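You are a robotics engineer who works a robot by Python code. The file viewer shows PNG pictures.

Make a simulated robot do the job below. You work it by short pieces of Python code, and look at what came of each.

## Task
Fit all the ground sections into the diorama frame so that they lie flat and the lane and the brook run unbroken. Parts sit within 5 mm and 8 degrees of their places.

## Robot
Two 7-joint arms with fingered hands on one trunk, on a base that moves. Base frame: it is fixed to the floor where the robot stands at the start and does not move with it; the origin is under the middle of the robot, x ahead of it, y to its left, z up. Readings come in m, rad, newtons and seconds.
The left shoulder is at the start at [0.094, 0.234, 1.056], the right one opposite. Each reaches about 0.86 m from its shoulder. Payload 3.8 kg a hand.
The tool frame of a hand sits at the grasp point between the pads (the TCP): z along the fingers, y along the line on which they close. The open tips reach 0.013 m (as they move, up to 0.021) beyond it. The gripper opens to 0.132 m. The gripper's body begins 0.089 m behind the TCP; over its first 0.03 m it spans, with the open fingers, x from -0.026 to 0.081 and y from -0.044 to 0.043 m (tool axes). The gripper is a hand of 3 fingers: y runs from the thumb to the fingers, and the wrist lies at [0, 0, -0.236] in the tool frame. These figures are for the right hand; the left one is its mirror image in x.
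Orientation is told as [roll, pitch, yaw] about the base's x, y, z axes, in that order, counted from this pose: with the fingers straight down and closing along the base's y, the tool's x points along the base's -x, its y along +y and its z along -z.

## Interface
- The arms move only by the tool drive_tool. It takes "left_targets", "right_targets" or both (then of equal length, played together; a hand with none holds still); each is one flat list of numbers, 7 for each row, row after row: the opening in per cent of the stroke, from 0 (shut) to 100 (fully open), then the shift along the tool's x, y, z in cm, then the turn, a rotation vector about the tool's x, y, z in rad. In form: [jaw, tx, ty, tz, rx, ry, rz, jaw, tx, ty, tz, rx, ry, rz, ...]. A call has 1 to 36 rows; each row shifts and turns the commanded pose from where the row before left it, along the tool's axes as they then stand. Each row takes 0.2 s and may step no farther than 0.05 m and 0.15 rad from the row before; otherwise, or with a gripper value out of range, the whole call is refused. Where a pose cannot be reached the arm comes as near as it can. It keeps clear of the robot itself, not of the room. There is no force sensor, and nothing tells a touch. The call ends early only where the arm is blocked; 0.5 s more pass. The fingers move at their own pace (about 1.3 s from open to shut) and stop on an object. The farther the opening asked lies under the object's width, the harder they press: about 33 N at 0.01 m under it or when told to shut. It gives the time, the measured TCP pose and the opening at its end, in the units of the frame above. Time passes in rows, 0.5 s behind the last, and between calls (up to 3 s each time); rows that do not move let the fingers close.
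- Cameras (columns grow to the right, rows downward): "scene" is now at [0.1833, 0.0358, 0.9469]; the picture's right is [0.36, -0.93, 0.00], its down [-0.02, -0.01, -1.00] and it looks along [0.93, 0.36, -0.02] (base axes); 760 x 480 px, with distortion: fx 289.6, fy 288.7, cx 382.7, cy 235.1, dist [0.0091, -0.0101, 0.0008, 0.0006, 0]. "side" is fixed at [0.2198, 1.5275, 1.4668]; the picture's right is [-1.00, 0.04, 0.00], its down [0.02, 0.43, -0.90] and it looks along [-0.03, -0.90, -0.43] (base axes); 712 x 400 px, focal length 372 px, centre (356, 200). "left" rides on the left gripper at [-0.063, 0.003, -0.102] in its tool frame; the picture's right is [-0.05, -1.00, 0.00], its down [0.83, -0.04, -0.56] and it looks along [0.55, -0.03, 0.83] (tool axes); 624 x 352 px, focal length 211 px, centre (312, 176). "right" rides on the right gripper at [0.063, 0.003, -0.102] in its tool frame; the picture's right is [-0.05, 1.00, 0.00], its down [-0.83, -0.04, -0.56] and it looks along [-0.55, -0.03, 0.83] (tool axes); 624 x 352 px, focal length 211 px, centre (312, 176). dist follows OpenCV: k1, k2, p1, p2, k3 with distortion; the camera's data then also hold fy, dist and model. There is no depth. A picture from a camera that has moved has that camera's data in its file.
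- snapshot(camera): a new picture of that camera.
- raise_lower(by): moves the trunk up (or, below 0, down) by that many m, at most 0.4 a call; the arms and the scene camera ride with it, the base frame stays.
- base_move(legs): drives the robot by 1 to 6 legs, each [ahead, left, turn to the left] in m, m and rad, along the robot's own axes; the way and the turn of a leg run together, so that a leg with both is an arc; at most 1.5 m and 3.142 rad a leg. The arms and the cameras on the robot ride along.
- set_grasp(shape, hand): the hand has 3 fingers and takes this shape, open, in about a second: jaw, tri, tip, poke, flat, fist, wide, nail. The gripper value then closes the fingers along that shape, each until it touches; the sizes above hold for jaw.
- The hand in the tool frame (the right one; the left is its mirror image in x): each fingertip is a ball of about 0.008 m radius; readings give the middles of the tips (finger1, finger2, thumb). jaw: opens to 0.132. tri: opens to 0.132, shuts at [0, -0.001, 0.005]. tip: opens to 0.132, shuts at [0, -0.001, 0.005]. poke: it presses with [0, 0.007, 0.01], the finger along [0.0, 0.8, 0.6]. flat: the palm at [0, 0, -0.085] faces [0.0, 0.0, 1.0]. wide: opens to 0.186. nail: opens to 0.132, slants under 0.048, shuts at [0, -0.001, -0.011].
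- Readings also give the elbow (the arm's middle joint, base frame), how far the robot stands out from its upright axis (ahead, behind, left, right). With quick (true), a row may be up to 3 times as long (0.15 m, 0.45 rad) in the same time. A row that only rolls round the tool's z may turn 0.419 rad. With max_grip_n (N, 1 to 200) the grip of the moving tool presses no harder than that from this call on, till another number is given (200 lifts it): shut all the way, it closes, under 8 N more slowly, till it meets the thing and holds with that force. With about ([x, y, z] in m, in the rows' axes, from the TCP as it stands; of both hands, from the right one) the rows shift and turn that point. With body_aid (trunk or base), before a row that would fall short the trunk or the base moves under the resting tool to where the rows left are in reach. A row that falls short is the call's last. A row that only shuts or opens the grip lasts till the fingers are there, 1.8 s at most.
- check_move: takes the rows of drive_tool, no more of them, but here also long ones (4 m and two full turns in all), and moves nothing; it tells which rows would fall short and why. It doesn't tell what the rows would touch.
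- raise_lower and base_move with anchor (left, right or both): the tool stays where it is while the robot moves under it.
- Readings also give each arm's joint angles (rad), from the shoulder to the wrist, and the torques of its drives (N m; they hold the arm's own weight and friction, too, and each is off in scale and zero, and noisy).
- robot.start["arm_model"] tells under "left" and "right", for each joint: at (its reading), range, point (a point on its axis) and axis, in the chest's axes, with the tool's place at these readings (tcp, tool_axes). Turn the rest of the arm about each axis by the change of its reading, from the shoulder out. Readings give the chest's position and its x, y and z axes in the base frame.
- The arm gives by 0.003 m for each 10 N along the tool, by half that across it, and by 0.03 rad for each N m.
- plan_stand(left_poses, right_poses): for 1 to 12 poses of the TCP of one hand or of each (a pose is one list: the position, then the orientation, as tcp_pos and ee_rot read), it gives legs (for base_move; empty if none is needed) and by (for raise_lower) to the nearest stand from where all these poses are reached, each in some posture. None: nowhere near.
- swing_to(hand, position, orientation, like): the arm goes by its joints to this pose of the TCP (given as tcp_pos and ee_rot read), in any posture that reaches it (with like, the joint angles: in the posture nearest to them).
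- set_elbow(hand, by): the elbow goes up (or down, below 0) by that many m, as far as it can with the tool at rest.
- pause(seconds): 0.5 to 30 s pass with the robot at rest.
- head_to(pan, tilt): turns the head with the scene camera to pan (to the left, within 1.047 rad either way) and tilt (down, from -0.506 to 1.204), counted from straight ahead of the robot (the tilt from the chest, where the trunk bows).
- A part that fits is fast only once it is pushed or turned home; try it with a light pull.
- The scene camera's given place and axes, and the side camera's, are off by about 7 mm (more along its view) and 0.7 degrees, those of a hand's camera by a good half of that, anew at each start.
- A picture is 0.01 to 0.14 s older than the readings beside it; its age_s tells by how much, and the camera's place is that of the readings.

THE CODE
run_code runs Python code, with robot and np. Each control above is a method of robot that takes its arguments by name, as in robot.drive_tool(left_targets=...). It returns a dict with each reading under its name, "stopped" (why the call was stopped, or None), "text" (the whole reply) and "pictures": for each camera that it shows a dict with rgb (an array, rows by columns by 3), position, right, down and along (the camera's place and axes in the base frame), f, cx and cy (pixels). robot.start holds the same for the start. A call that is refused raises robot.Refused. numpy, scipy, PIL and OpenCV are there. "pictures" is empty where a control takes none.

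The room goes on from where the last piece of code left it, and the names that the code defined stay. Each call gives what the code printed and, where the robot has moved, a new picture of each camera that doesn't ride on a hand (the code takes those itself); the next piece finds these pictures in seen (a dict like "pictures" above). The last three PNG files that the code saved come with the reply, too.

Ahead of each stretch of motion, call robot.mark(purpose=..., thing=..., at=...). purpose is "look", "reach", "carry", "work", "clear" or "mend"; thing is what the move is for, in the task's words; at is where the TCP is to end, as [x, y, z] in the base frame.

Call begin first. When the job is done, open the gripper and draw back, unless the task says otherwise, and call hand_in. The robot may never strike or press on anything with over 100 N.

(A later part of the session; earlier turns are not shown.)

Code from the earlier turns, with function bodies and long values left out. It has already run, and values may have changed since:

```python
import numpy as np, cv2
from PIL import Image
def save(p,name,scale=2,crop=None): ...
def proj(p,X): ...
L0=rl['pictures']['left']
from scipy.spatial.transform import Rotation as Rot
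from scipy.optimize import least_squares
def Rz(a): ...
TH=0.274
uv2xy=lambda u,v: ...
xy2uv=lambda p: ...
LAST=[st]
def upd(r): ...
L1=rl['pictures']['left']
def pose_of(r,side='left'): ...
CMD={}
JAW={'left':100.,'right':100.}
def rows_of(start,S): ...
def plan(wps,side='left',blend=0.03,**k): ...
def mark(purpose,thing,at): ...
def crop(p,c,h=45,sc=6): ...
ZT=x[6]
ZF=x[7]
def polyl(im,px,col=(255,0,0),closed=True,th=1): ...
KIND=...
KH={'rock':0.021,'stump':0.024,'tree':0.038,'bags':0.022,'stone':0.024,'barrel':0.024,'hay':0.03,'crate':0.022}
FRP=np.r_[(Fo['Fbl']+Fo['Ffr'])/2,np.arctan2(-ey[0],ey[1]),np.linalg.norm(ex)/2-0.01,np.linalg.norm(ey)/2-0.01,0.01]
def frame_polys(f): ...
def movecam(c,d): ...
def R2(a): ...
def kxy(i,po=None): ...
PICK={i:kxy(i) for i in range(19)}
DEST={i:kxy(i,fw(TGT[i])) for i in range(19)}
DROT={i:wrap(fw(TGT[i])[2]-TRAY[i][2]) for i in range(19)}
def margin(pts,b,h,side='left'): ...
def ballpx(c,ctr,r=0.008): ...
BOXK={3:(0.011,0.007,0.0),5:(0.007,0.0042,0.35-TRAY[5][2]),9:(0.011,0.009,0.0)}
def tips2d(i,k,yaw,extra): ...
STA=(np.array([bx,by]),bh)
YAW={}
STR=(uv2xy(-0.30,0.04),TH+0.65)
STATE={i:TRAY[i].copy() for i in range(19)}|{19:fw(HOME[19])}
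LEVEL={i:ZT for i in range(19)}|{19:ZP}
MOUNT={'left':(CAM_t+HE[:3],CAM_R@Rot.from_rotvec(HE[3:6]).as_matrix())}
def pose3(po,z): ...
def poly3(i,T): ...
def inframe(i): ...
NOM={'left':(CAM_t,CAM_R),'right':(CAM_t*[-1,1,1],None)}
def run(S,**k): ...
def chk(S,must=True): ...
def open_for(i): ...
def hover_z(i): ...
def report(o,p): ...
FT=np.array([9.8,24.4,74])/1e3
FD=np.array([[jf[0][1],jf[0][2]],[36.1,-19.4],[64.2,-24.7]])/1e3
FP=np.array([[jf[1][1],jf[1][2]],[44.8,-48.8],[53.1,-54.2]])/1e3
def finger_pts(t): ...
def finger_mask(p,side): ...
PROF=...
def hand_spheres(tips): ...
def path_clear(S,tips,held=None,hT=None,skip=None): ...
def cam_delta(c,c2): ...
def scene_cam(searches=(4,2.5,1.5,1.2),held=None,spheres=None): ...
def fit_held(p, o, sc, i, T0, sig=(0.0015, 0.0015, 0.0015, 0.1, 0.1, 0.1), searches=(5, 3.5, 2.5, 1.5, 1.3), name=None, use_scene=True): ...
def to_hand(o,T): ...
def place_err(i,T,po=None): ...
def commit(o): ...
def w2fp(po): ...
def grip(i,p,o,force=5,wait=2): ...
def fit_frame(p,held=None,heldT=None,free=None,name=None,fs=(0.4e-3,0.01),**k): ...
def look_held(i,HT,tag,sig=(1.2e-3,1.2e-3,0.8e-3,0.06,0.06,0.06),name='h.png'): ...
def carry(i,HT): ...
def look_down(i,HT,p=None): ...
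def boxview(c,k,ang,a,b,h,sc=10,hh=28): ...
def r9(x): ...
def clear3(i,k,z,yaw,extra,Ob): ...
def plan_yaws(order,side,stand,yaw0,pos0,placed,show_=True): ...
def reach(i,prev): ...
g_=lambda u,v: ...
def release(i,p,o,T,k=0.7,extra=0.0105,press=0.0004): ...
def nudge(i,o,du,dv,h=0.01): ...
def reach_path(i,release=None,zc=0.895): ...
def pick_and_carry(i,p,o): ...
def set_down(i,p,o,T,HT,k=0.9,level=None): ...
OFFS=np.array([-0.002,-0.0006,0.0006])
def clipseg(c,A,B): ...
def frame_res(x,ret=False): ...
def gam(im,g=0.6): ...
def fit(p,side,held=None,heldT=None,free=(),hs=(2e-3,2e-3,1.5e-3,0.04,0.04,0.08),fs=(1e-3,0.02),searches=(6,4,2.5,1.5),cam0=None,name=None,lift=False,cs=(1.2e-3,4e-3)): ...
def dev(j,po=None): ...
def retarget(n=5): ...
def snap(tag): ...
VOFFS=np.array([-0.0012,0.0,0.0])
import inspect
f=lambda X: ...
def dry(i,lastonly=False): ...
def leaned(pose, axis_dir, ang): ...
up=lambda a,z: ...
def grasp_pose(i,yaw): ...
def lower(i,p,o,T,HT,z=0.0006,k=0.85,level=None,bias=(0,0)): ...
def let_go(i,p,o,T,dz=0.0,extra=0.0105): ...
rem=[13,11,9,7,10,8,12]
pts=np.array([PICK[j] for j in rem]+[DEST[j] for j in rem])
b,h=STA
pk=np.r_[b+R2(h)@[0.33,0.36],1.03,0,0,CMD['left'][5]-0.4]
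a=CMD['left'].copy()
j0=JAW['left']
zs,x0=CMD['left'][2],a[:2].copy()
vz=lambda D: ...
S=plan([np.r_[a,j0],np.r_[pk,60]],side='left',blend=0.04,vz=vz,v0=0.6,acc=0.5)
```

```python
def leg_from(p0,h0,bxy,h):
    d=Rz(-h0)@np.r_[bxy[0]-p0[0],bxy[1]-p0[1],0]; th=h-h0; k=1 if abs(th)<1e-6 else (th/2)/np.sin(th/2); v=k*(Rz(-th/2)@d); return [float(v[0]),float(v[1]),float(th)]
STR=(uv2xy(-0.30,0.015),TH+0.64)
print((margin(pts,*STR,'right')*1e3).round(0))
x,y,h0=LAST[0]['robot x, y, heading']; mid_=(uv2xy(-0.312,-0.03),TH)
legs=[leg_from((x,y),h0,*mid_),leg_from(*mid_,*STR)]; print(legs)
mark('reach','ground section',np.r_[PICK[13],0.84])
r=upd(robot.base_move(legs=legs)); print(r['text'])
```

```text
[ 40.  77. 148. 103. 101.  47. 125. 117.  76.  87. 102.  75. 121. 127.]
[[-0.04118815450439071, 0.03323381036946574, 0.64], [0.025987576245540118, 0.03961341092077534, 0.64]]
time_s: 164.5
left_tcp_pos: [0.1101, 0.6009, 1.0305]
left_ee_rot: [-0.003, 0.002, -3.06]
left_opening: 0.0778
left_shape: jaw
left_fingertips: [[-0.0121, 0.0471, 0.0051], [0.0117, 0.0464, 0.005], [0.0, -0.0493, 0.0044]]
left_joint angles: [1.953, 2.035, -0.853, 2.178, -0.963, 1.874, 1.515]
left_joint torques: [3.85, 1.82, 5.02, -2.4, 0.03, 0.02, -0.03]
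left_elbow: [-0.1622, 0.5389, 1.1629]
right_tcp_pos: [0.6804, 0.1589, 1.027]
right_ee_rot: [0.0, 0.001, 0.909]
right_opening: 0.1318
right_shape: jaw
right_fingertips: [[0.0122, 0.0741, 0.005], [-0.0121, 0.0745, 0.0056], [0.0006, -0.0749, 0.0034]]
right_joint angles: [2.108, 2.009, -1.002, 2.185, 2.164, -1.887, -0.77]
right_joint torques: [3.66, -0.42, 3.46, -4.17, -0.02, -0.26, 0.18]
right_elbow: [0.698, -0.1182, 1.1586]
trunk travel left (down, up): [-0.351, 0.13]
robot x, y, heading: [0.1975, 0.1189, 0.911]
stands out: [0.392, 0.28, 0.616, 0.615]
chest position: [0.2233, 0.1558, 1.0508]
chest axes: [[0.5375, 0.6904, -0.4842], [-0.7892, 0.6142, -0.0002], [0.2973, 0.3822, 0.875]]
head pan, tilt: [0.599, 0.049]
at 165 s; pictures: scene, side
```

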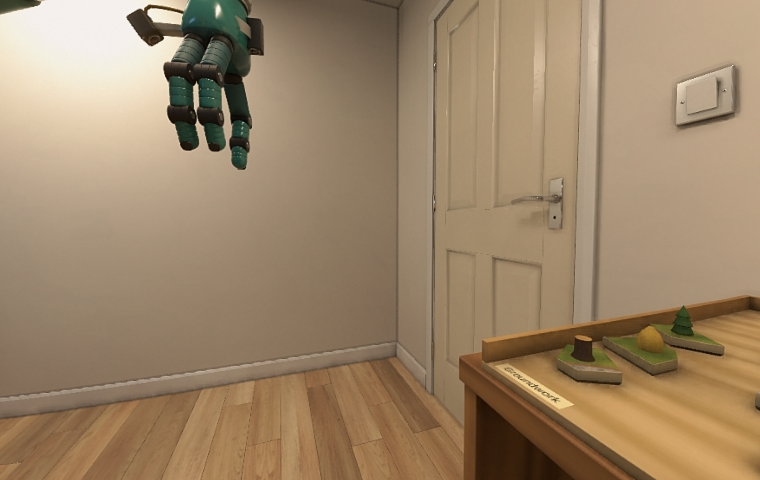

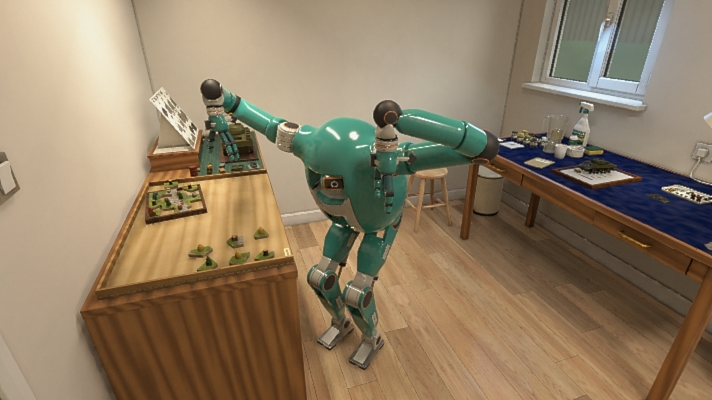

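```python
mark('look','diorama frame',LAST[0]['right_tcp_pos'])
r=upd(robot.head_to(pan=-0.7,tilt=0.049))
x,y,h0=r['robot x, y, heading']; STB=(np.array([x,y]),h0); print(STB,xy2uv(STB[0]))
SIDE='right'
print(r['right_tcp_pos'],r['right_ee_rot'],r['left_tcp_pos'],r['left_ee_rot'])
pr=robot.snapshot(camera='right')['pictures']['right']; save(pr,'z.png',2) if False else Image.fromarray(cv2.resize(pr['rgb'],None,fx=2.5,fy=2.5,interpolation=cv2.INTER_CUBIC)).save('z.png')
print(MOUNT.keys(),NOM['right'],MOUNT['left'],NOM['left'],OFFS,VOFFS)
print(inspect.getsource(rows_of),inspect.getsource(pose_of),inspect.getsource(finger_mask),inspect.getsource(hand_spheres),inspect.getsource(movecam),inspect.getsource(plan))
```

```text
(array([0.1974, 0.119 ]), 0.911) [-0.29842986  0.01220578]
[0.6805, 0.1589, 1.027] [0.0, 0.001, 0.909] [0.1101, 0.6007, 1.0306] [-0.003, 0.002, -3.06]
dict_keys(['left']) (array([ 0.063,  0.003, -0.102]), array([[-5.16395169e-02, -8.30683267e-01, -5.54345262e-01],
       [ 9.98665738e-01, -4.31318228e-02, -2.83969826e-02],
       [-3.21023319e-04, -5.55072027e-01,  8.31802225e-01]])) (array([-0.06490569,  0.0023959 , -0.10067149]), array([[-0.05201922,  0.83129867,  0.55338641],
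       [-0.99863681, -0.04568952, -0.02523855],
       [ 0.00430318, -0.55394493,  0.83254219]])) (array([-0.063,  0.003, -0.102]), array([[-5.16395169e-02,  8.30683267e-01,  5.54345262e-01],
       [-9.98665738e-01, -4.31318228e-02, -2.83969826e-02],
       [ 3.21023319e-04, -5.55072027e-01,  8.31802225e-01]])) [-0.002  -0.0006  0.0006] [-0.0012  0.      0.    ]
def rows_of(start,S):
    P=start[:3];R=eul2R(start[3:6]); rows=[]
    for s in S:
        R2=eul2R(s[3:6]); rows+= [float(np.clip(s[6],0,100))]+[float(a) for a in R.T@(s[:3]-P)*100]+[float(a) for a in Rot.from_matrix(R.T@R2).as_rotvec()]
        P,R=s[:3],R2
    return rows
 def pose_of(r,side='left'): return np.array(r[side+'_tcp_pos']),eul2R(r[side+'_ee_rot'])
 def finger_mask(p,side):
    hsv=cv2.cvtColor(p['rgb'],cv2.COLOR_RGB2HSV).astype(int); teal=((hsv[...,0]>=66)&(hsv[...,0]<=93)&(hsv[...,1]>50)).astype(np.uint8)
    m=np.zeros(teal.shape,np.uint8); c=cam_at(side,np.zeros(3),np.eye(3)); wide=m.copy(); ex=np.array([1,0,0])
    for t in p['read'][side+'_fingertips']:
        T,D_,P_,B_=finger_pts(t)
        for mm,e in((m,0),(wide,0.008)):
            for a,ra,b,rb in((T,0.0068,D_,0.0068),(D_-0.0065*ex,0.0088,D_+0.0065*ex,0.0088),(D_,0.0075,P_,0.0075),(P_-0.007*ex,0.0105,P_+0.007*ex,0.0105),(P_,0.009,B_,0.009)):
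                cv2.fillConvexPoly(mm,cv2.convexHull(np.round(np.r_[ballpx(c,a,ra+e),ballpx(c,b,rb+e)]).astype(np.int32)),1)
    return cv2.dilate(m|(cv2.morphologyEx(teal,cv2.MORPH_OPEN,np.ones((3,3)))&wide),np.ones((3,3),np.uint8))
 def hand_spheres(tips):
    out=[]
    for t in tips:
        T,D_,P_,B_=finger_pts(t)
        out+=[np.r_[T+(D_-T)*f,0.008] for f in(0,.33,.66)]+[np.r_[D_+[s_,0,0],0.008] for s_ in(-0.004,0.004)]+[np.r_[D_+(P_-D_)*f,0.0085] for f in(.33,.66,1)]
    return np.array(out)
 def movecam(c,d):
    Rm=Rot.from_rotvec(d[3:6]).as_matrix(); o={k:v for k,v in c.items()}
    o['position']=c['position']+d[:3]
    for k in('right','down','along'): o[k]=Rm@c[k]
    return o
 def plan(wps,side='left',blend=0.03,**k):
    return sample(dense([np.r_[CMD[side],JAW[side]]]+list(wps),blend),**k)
at 166 s; pictures: scene, side, z.png
```

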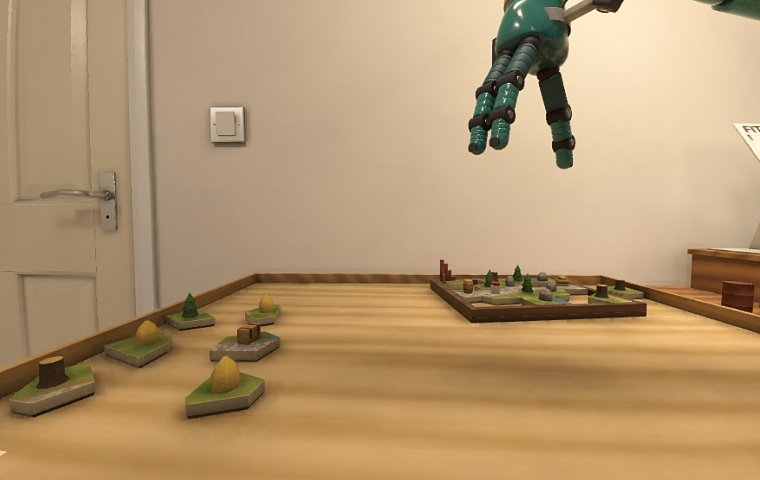

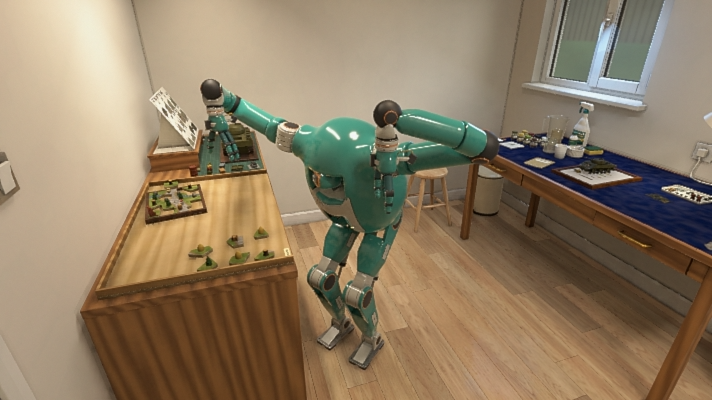

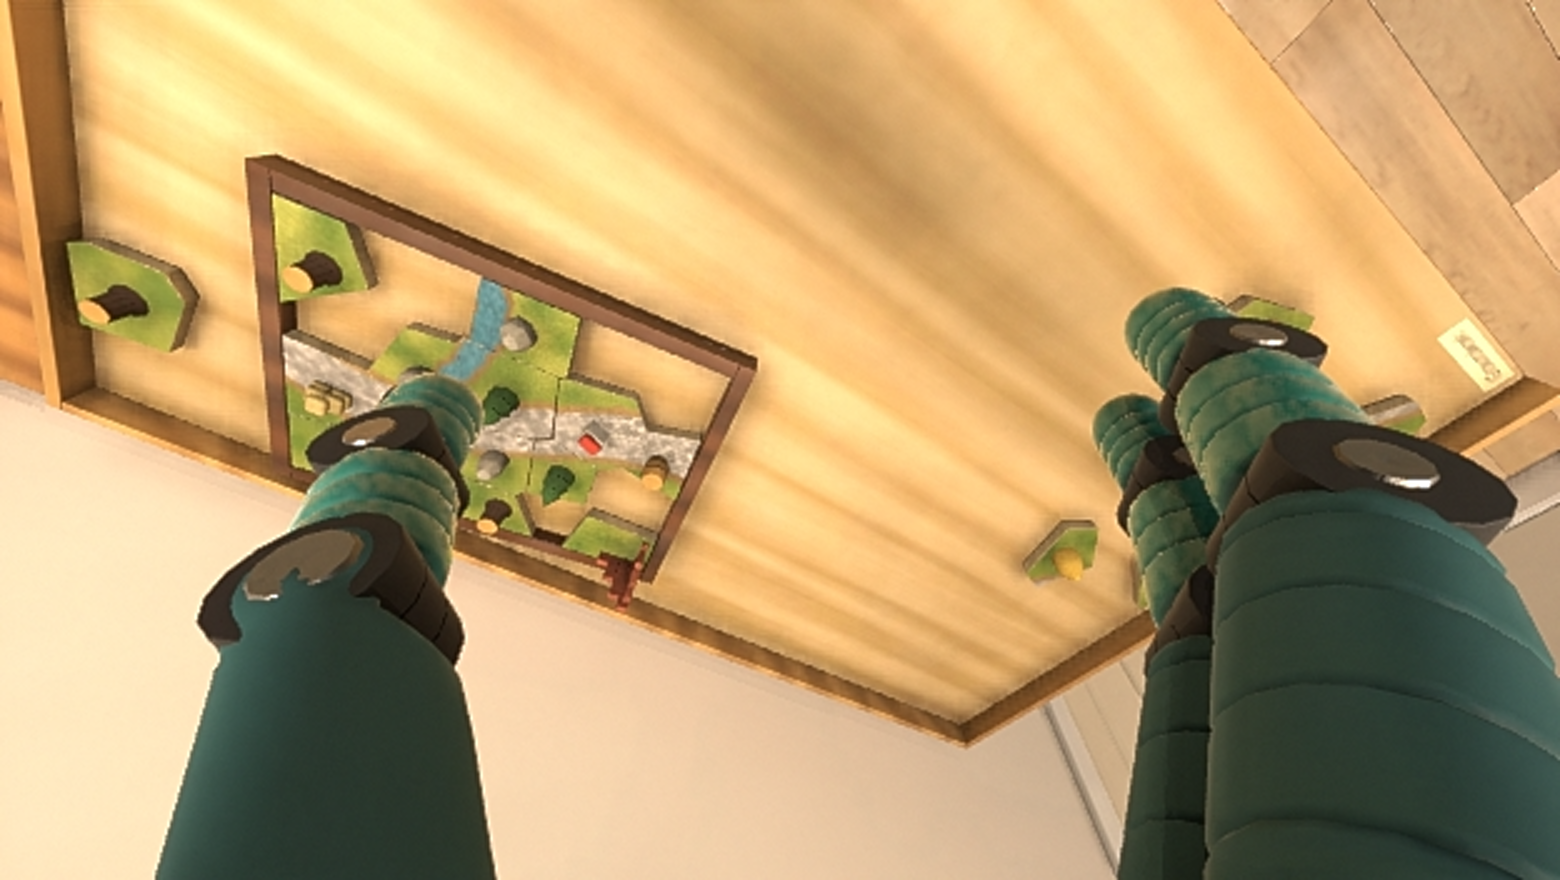

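```python
print(CMD['right'],JAW['right'])
CMD_old={k:v.copy() for k,v in CMD.items()}
dh=STB[1]-STA[1]
for s_ in('left','right'):
    c_=CMD_old[s_]; CMD[s_]=np.r_[STB[0]+R2(dh)@(c_[:2]-STA[0]),c_[2:5],c_[5]+dh]; print(s_,CMD[s_].round(4),LAST[0][s_+'_tcp_pos'],LAST[0][s_+'_ee_rot'])
MOUNT['right']=(NOM['right'][0].copy(),NOM['right'][1].copy())
OFFS_L,VOFFS_L=OFFS.copy(),VOFFS.copy()
p=snap('parkR')
o=fit(p,'right',searches=(12,9,6,4,2.5,1.5),name='f.png',cs=(8e-3,0.02)); report(o,p); print((o['x'][:6]*1e3).round(1),(o['sd'][:6]*1e3).round(1))
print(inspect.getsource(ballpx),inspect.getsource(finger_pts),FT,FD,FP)
```

```text
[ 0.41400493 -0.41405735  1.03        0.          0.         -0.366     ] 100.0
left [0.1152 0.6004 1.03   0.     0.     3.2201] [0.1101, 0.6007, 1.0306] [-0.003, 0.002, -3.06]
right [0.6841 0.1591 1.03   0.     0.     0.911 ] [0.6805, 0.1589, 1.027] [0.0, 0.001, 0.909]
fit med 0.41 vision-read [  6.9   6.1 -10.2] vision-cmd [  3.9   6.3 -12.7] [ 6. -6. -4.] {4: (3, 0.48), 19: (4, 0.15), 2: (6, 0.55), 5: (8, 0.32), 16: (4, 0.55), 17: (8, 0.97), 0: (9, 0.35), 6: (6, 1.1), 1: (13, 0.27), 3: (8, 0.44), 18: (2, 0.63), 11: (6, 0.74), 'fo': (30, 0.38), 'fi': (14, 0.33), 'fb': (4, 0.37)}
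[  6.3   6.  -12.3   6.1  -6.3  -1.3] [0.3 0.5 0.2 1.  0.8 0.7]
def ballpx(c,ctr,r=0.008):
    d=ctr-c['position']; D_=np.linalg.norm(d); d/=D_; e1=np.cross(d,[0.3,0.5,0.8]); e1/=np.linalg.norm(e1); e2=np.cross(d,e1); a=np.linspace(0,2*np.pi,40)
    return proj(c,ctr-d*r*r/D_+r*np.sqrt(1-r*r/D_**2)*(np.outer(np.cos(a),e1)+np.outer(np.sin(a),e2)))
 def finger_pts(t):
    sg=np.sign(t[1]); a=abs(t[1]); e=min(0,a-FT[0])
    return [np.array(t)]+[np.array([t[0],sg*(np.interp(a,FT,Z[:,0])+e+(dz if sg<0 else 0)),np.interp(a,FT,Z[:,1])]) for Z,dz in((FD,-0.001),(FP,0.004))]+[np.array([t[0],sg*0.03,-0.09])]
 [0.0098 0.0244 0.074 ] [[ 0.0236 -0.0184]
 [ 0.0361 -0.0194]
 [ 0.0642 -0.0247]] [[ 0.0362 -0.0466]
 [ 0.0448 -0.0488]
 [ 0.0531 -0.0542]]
at 166 s; pictures: f.png
```

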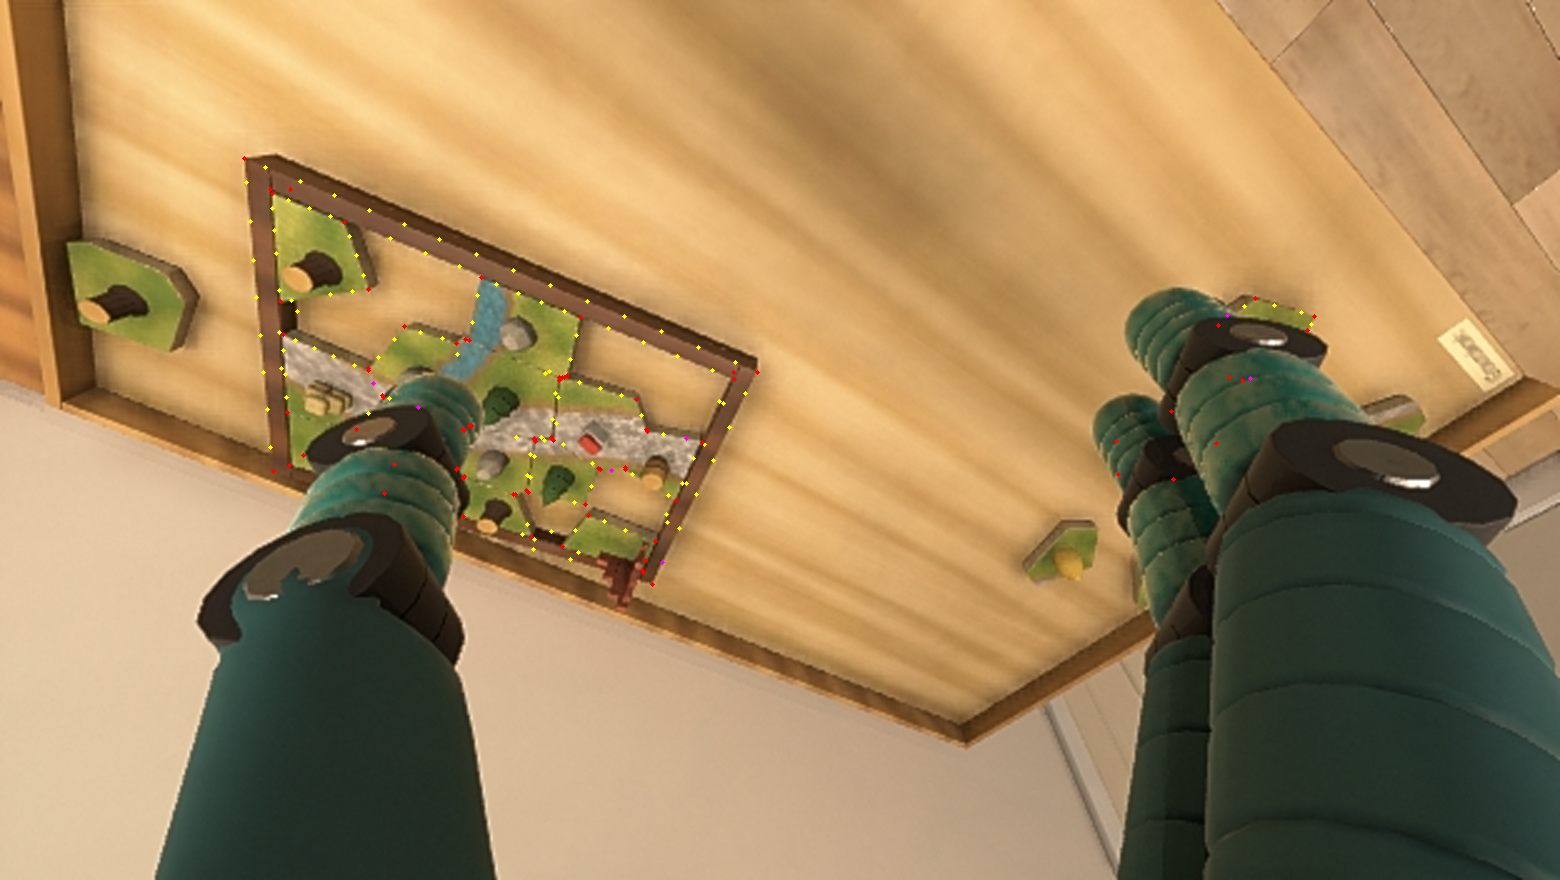

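```python
def mount_from(o,p):
    P,R=p['tool']; c=o['cam']; return R.T@(c['position']-P),R.T@np.stack([c['right'],c['down'],c['along']],1)
mR=mount_from(o,p); print((mR[0]*1e3).round(1),(Rot.from_matrix(mR[1]@NOM['right'][1].T).as_rotvec()*1e3).round(1))
def camm(m): return dict(position=m[0],right=m[1][:,0],down=m[1][:,1],along=m[1][:,2],f=210.9,cx=311.5,cy=175.5)
def tiptiles(pic,m,tips,h=22,sc=12):
    c=camm(m); ims=[]
    for t in tips:
        ctr=np.round(proj(c,np.array(t))[0]); im=crop(pic,ctr,h,sc).copy(); polyl(im,(ballpx(c,np.array(t),0.0072)-ctr+h)*sc,(255,0,0)); ims.append(im)
    return np.hstack(ims)
tipsR=[[0.012,0.0742,0.005],[-0.012,0.0742,0.005],[0,-0.075,0.004]]; tipsL=[[-a[0],a[1],a[2]] for a in tipsR]
print(type(L0),L0.keys() if isinstance(L0,dict) else None, L1.keys())
Image.fromarray(np.vstack([tiptiles(p,mR,tipsR),tiptiles(L1,MOUNT['left'],tipsL)[:, :],tiptiles(p,NOM['right'],tipsR)])).save('z.png')
```

```text
[ 54.8   1.6 -91.3] [ 1.3 -8.7  1.3]
<class 'dict'> dict_keys(['position', 'right', 'down', 'along', 'f', 'cx', 'cy', 'age_s', 'rgb', 'tag', 'read', 'cmd', 'jaw']) dict_keys(['position', 'right', 'down', 'along', 'f', 'cx', 'cy', 'age_s', 'rgb', 'tag', 'read', 'cmd', 'jaw'])
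at 166 s; pictures: z.png
```

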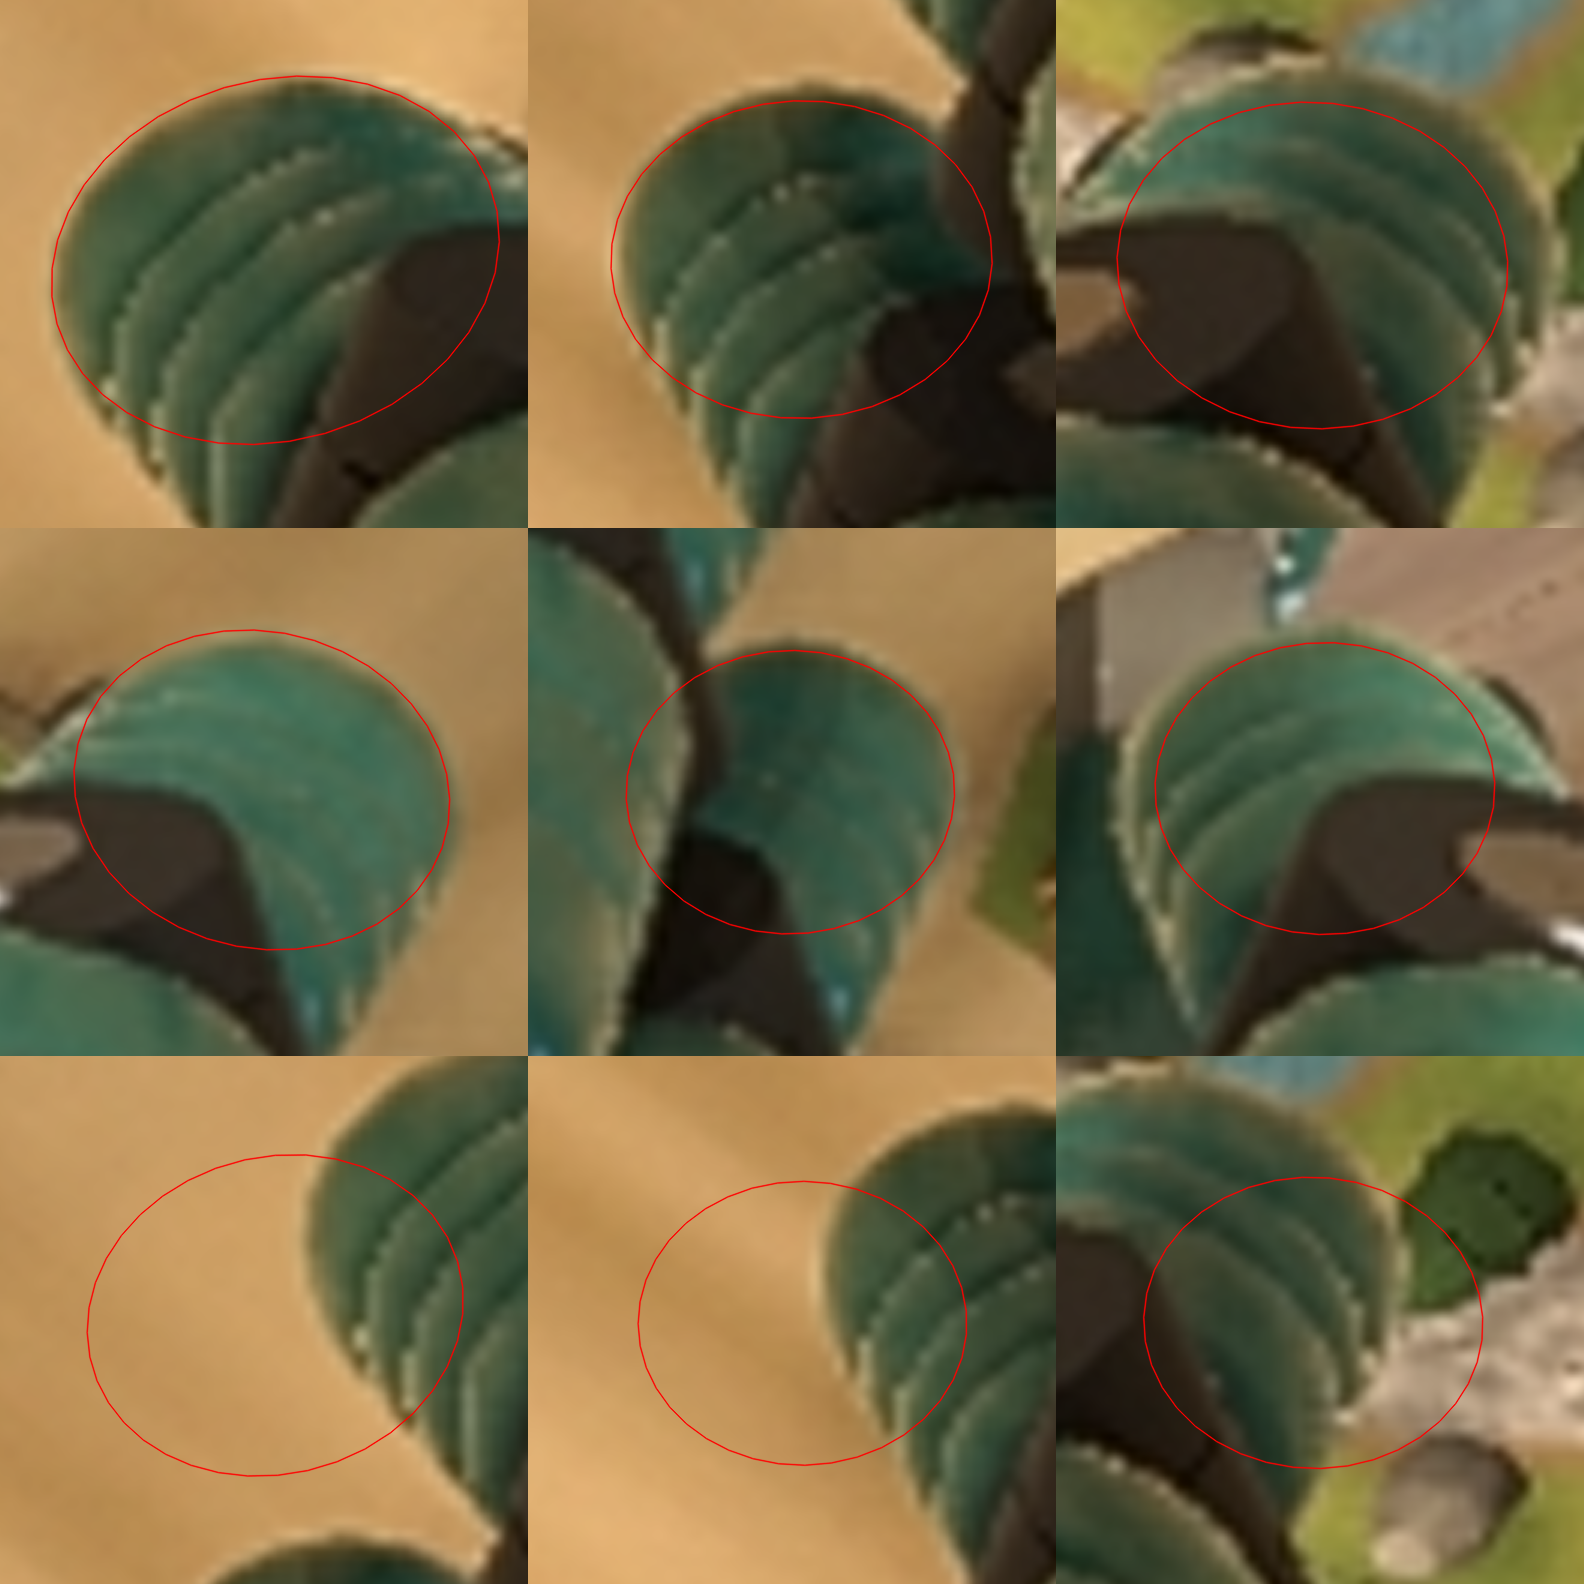

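```python
uv0=proj(camm(mR),np.array(tipsR)); obs=uv0+np.array([[1.2,-0.6],[1.8,-0.3],[0.6,-2.1]])
mm=lambda d:(mR[0]+d[:3],Rot.from_rotvec(d[3:]).as_matrix()@mR[1])
s=least_squares(lambda d:np.r_[((proj(camm(mm(d)),np.array(tipsR))-obs)/0.4).ravel(),d[:3]/2e-3,d[3:]/3.5e-3],np.zeros(6),x_scale=1e-3); print((s.x*1e3).round(1),s.fun.round(1))
MOUNT['right']=mm(s.x)
o=fit(p,'right',cam0=o['cam'],searches=(2.5,1.5),cs=(3e-3,0.01)); report(o,p)
VOFFS=o['P']-p['tool'][0]; OFFS=o['P']-CMD['right'][:3]; print(VOFFS,OFFS)
placed=[j for j in range(19) if inframe(j)]; print(placed)
import itertools
res_=[]
for order in ([13,11,9,7,10,8,12],[13,11,9,10,7,8,12],[13,9,11,7,10,8,12],[13,11,7,10,9,8,12],[13,11,9,7,10,12,8],[13,12,8,11,9,7,10],[13,8,12,11,9,7,10],[13,11,8,12,9,7,10],[13,11,12,8,9,10,7]):
    out,tot=plan_yaws(order,'right',STB,CMD['right'][5],CMD['right'][:2],placed,show_=False); print(order,round(tot,1)); res_.append((tot,order))
out,tot=plan_yaws([13,11,9,7,10,8,12],'right',STB,CMD['right'][5],CMD['right'][:2],placed)
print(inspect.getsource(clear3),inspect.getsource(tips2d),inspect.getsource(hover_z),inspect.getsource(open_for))
```

```text
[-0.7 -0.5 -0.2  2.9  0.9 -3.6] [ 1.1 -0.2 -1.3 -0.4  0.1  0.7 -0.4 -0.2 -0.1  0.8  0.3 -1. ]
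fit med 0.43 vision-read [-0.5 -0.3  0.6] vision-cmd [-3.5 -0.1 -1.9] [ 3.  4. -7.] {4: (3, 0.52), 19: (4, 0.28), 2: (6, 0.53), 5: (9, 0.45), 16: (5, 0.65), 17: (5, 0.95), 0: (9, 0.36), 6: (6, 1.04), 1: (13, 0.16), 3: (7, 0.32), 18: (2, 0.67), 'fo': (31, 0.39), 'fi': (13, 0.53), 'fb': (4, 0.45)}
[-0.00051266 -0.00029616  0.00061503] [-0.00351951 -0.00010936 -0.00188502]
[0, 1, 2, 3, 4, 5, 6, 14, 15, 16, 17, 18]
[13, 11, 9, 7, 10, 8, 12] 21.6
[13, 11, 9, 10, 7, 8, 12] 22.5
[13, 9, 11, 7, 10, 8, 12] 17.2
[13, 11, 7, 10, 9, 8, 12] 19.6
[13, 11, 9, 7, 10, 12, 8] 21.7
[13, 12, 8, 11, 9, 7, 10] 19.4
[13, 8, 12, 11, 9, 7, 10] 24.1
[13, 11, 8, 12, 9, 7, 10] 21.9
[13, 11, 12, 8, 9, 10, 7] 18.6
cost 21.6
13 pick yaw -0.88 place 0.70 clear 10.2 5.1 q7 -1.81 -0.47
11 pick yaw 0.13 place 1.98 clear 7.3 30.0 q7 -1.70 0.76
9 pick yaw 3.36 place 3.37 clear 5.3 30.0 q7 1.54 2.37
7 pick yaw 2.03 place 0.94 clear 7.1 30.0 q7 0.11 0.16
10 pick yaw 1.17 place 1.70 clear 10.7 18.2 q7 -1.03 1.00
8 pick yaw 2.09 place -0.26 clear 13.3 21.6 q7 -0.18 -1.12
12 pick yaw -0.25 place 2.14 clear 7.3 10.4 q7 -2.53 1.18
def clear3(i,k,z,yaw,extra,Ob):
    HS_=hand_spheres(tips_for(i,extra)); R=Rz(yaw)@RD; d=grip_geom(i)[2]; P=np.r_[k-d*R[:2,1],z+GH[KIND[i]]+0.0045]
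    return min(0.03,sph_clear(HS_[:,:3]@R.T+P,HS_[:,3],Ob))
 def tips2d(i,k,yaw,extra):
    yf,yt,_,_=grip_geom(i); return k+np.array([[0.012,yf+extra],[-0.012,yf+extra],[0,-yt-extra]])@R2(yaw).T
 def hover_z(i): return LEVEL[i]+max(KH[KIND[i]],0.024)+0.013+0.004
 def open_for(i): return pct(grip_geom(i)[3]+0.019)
at 166 s; pictures: none, as the robot has not moved
```

```python
best=sorted(res_)[0][1]
cands=[]
for perm in itertools.permutations([11,9,7,10,8,12]):
    if perm[0] in(9,12) and abs(perm.index(7)-perm.index(10))==1 and abs(perm.index(8)-perm.index(12))==1:
        cands.append([13]+list(perm))
print(len(cands))
import time; t0=time.time(); rr=[]
for order in cands:
    if time.time()-t0>40: break
    rr.append((plan_yaws(order,'right',STB,CMD['right'][5],CMD['right'][:2],placed,show_=False)[1],order))
rr.sort(); print([(round(a,1),b) for a,b in rr[:6]],len(rr))
out,tot=plan_yaws([13,9,11,7,10,8,12],'right',STB,CMD['right'][5],CMD['right'][:2],placed)
out2,tot=plan_yaws(rr[0][1],'right',STB,CMD['right'][5],CMD['right'][:2],placed)
sc=scene_cam(searches=(6,4,2.5,1.5,1.2)); print((sc['d']*1e3).round(1),sc['med'])
im=cv2.resize(sc['rgb'],None,fx=2,fy=2,interpolation=cv2.INTER_CUBIC)
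for j in STATE:
    V_=poly3(j,pose3(STATE[j],LEVEL[j]))
    if not inframe(j): polyl(im,(proj(sc,V_)+.5)*2-.5)
polyl(im,(proj(sc,np.c_[frame_polys(FRP)[0],np.full(4,ZF)])+.5)*2-.5)
Image.fromarray(im[480:900]).save('z.png')
```

```text
36
[(np.float64(15.9), [13, 9, 7, 10, 11, 8, 12]), (np.float64(16.8), [13, 9, 11, 8, 12, 7, 10]), (np.float64(17.0), [13, 9, 7, 10, 11, 12, 8]), (np.float64(17.2), [13, 9, 11, 7, 10, 8, 12]), (np.float64(17.2), [13, 9, 11, 10, 7, 12, 8]), (np.float64(17.3), [13, 9, 11, 7, 10, 12, 8])] 11
cost 17.2
13 pick yaw -0.88 place 0.70 clear 10.2 5.1 q7 -1.81 -0.47
9 pick yaw 0.22 place 0.23 clear 5.4 30.0 q7 -1.60 -0.77
11 pick yaw 0.13 place 1.98 clear 7.3 30.0 q7 -1.70 0.76
7 pick yaw 1.99 place 0.90 clear 8.0 30.0 q7 0.07 0.12
10 pick yaw 1.17 place 1.70 clear 10.7 18.2 q7 -1.03 1.00
8 pick yaw 2.09 place -0.26 clear 13.3 21.6 q7 -0.18 -1.12
12 pick yaw -0.25 place 2.14 clear 7.3 10.4 q7 -2.53 1.18
cost 15.9
13 pick yaw 1.44 place 3.02 clear 9.2 5.3 q7 0.51 1.85
9 pick yaw 3.36 place 3.37 clear 5.3 30.0 q7 1.54 2.37
7 pick yaw 2.03 place 0.94 clear 7.1 30.0 q7 0.11 0.16
10 pick yaw 0.93 place 1.46 clear 7.3 16.5 q7 -1.27 0.76
11 pick yaw 0.13 place 1.98 clear 7.3 30.0 q7 -1.70 0.76
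8 pick yaw 2.09 place -0.26 clear 13.3 21.6 q7 -0.18 -1.12
12 pick yaw -0.25 place 2.14 clear 7.3 10.4 q7 -2.53 1.18
[ 0.8 -0.5  0.1 -0.7  0.2  0.1] 0.6573882748966119
at 166 s; pictures: z.png
```

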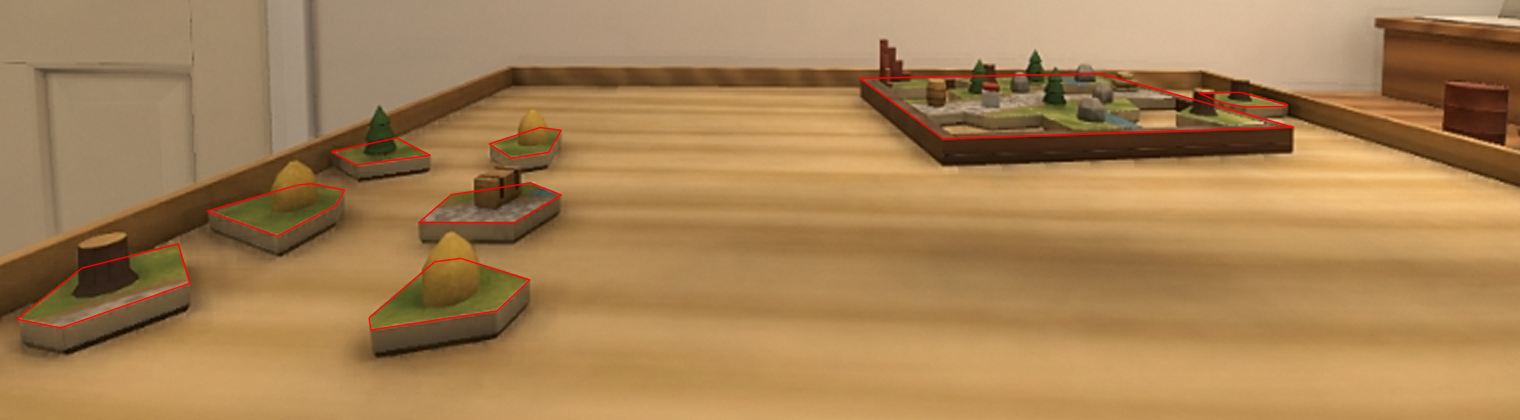

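```python
for j,v in out.items(): YAW[j]=float(v[0])
ORDR=[13,9,11,7,10,8,12]
OFFS=np.array([-0.0025,-0.0003,0.0])
i=13
g=grasp_pose(i,YAW[i]-DROT[i]); hv=g.copy(); hv[2]=hover_z(i)+0.003; hv[:3]-=OFFS; b_=hv.copy(); b_[2]=0.92; j1=open_for(i)
S=plan([np.r_[b_,j1],np.r_[hv,j1]],side='right',blend=0.04,v0=0.6,acc=0.5); print(len(S),path_clear(S,LAST[0]['right_fingertips'])[0]); print(S[:, [0,1,2,5,6]].round(3))
chk(S); mark('reach','ground section',g); r=run(S)
def hover_look(i,searches=(6,4,2.5,1.5),cs=(1.2e-3,4e-3),p=None):
    p=p or snap('pick%d'%i); o=fit(p,SIDE,free=[i],name='f.png',searches=searches,cs=cs); report(o,p); print('section off by',(o['x'][12:]*1e3).round(1)); commit(o)
    c=o['cam']|{'rgb':p['rgb']}; k=kxy(i,STATE[i]); ctr=np.round(proj(c,np.r_[k,ZT+0.01])[0]); im=crop(c,ctr,32,10).copy(); f=lambda X:(proj(c,X)-ctr+32)*10
    if i in BOXK:
        a,b,an=BOXK[i]; B=k+np.array([[b,a],[-b,a],[-b,-a],[b,-a]])@R2(an+STATE[i][2]).T
        for z in(0,KH[KIND[i]]): polyl(im,f(np.c_[B,np.full(4,ZT+z)]),(255,0,0) if z==0 else (0,255,255))
    else:
        hh,rr=PROF[KIND[i]]; a=np.linspace(0,2*np.pi,30)
        for h_,r_ in zip(hh,rr): polyl(im,f(np.c_[k[0]+r_/1e3*np.cos(a),k[1]+r_/1e3*np.sin(a),np.full(30,ZT+h_/1e3)]),(255,0,0) if h_==0 else (0,255,255))
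    Image.fromarray(im).save('k.png'); return p,o
p,o=hover_look(13,searches=(10,7,4,2.5,1.5),cs=(3e-3,8e-3))
```

```text
15 0.06253932205097501
[[ 7.0400e-01  1.4600e-01  1.0230e+00  7.9900e-01  9.4963e+01]
 [ 7.2700e-01  1.3000e-01  1.0150e+00  6.6500e-01  8.8918e+01]
 [ 7.5100e-01  1.1400e-01  1.0070e+00  5.3100e-01  8.2872e+01]
 [ 7.7500e-01  9.8000e-02  9.9800e-01  3.9600e-01  7.6827e+01]
 [ 7.9800e-01  8.3000e-02  9.9000e-01  2.6200e-01  7.0781e+01]
 [ 8.2200e-01  6.7000e-02  9.8200e-01  1.2800e-01  6.4736e+01]
 [ 8.4600e-01  5.1000e-02  9.7400e-01 -7.0000e-03  5.8690e+01]
 [ 8.6900e-01  3.5000e-02  9.6500e-01 -1.4100e-01  5.2645e+01]
 [ 8.9300e-01  1.9000e-02  9.5700e-01 -2.7500e-01  4.6599e+01]
 [ 9.1600e-01  4.0000e-03  9.4900e-01 -4.1000e-01  4.0554e+01]
 [ 9.4000e-01 -1.2000e-02  9.4100e-01 -5.4400e-01  3.4508e+01]
 [ 9.6400e-01 -2.8000e-02  9.3200e-01 -6.7800e-01  2.8463e+01]
 [ 9.8700e-01 -4.4000e-02  9.1800e-01 -8.1200e-01  2.2417e+01]
 [ 9.9900e-01 -5.2000e-02  8.8500e-01 -8.8100e-01  1.9353e+01]
 [ 9.9900e-01 -5.2000e-02  8.6500e-01 -8.8100e-01  1.9319e+01]]
t 169.8 stopped None tcp [0.9953, -0.0523, 0.8642] [0.0, 0.002, -0.883] err mm [-4.2 -0.4 -1.1] rot [ 0.002  0.001 -0.002] open 0.0252 q [1.642, 1.99, -1.564, 1.026, 2.059, -1.4, -0.393]
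fit med 0.22 vision-read [-2.  -0.4 -1.4] vision-cmd [-5.7  0.1 -3.4] [ 1.  4. -5.] {15: (1, 0.42), 13: (21, 0.32), 'fo': (8, 0.08), 'fi': (1, 0.32)}
section off by [ 0.5 -0.2 11.9]
at 170 s; pictures: scene, side, f.png, k.png
```

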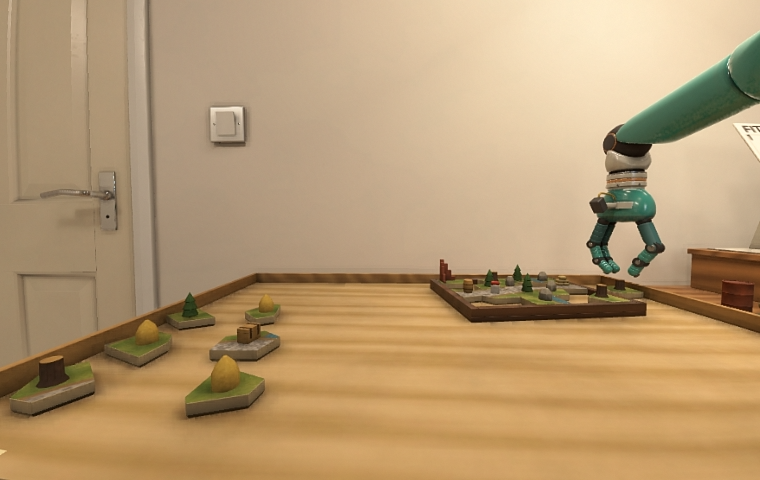

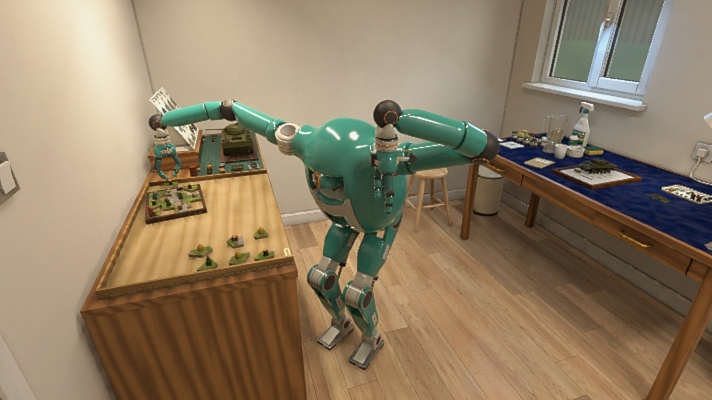

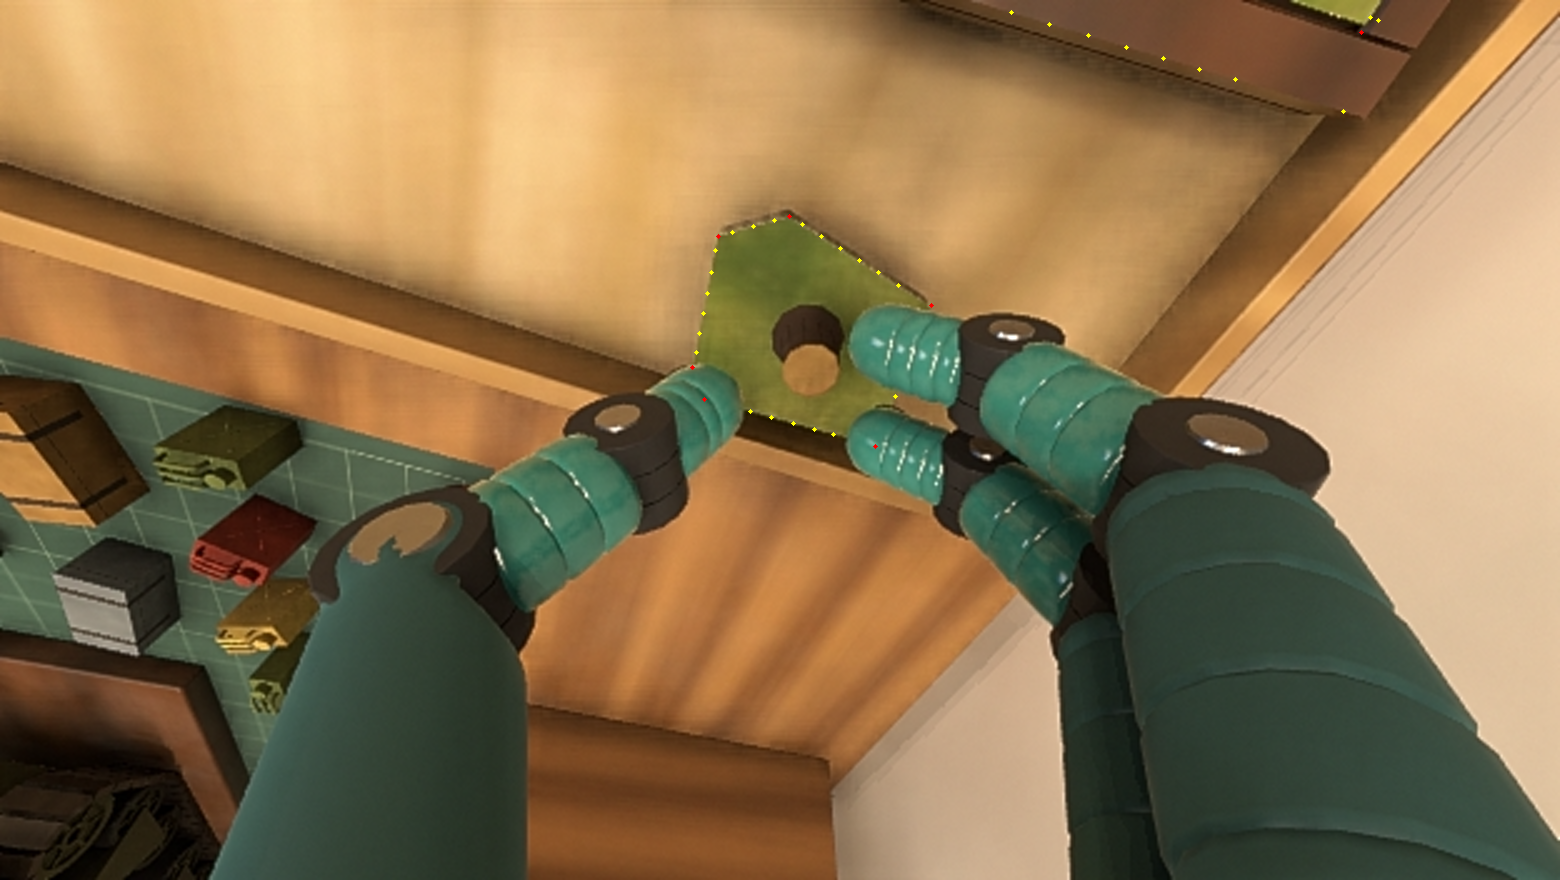

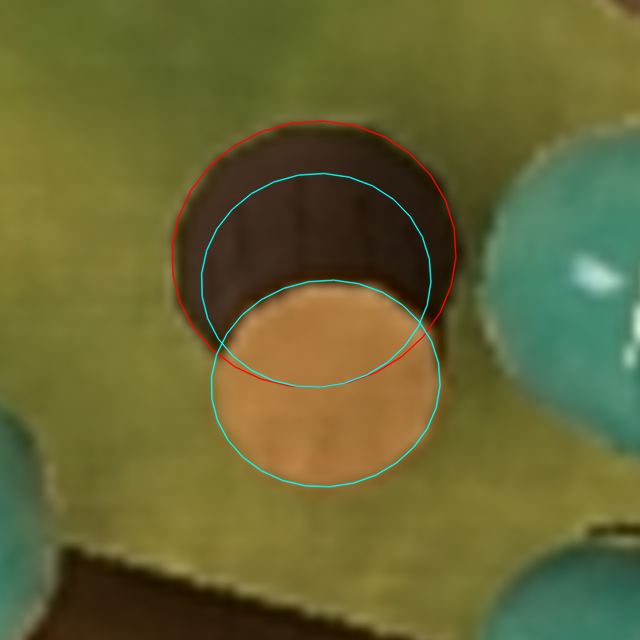

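```python
OFFS=np.array([-0.0048,0.0,-0.002]); VOFFS=np.array([-0.0013,-0.0003,-0.0005])
nudge(13,o,2,2,h=0.0)
p,o,T,HT=pick_and_carry(13,p,o)
```

```text
handle shift [ 0.2 -0. ]
t 172.3 stopped None tcp [1.0, -0.0522, 0.8399] [0.0, 0.002, -0.883] err mm [-3.3  0.3 -0.7] rot [ 0.003  0.005 -0.007] open 0.0042 q [1.604, 1.962, -1.606, 1.014, 2.11, -1.333, -0.414]
[[0.0113, 0.0097, 0.0053], [-0.0119, 0.0107, 0.0052], [0.0001, -0.011, 0.0042]]
fit med 0.20 vision-read [-2.2  0.3 -1.5] vision-cmd [-5.4  0.5 -2. ] [ 4.  6. -9.] {13: (18, 0.39), 'fo': (7, 0.11)}
moved [  1.   -0.2 -13.4] handle in tool [-0.9  2.8 17.3]
carry rows 16 z 0.912 clear 17.4 0.0
t 175.9 stopped None tcp [0.8952, 0.2331, 0.8629] [0.004, 0.003, 0.71] err mm [-4.5 -0.2 -1.8] rot [ 0.003  0.003 -0.002] open 0.0035 q [1.836, 1.682, -1.368, 1.482, 1.792, -1.491, -1.143]
[[0.0126, 0.0086, 0.0046], [-0.012, 0.0103, 0.0051], [-0.0001, -0.0093, 0.0038]]
fit med 0.25 vision-read [-0.6 -0.9 -1.2] vision-cmd [-4.4 -1.4 -2.5] [ 6.  2. -6.] {4: (33, 0.28), 2: (25, 0.14), 5: (19, 0.13), 16: (21, 0.29), 17: (20, 0.16), 6: (25, 0.18), 15: (13, 0.32), 14: (15, 0.41), 18: (14, 0.47), 13: (17, 0.42), 'fo': (11, 0.32), 'fi': (9, 0.12)}
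held d [-0.5 -0.3 -0.2 -8.1 67.7 27.3 -0.   0.  -0. ] sd [0.1 0.1 0.3 8.8 7.5 3.8] n [28, 4] med [0.49, 0.09] tilt deg [4.  0.2]
err mm [-1.91 -1.  ] yaw 1.3 deg z 15.4 tilt [4.  0.2]
at 176 s; pictures: scene, side, f.png, h.png
```

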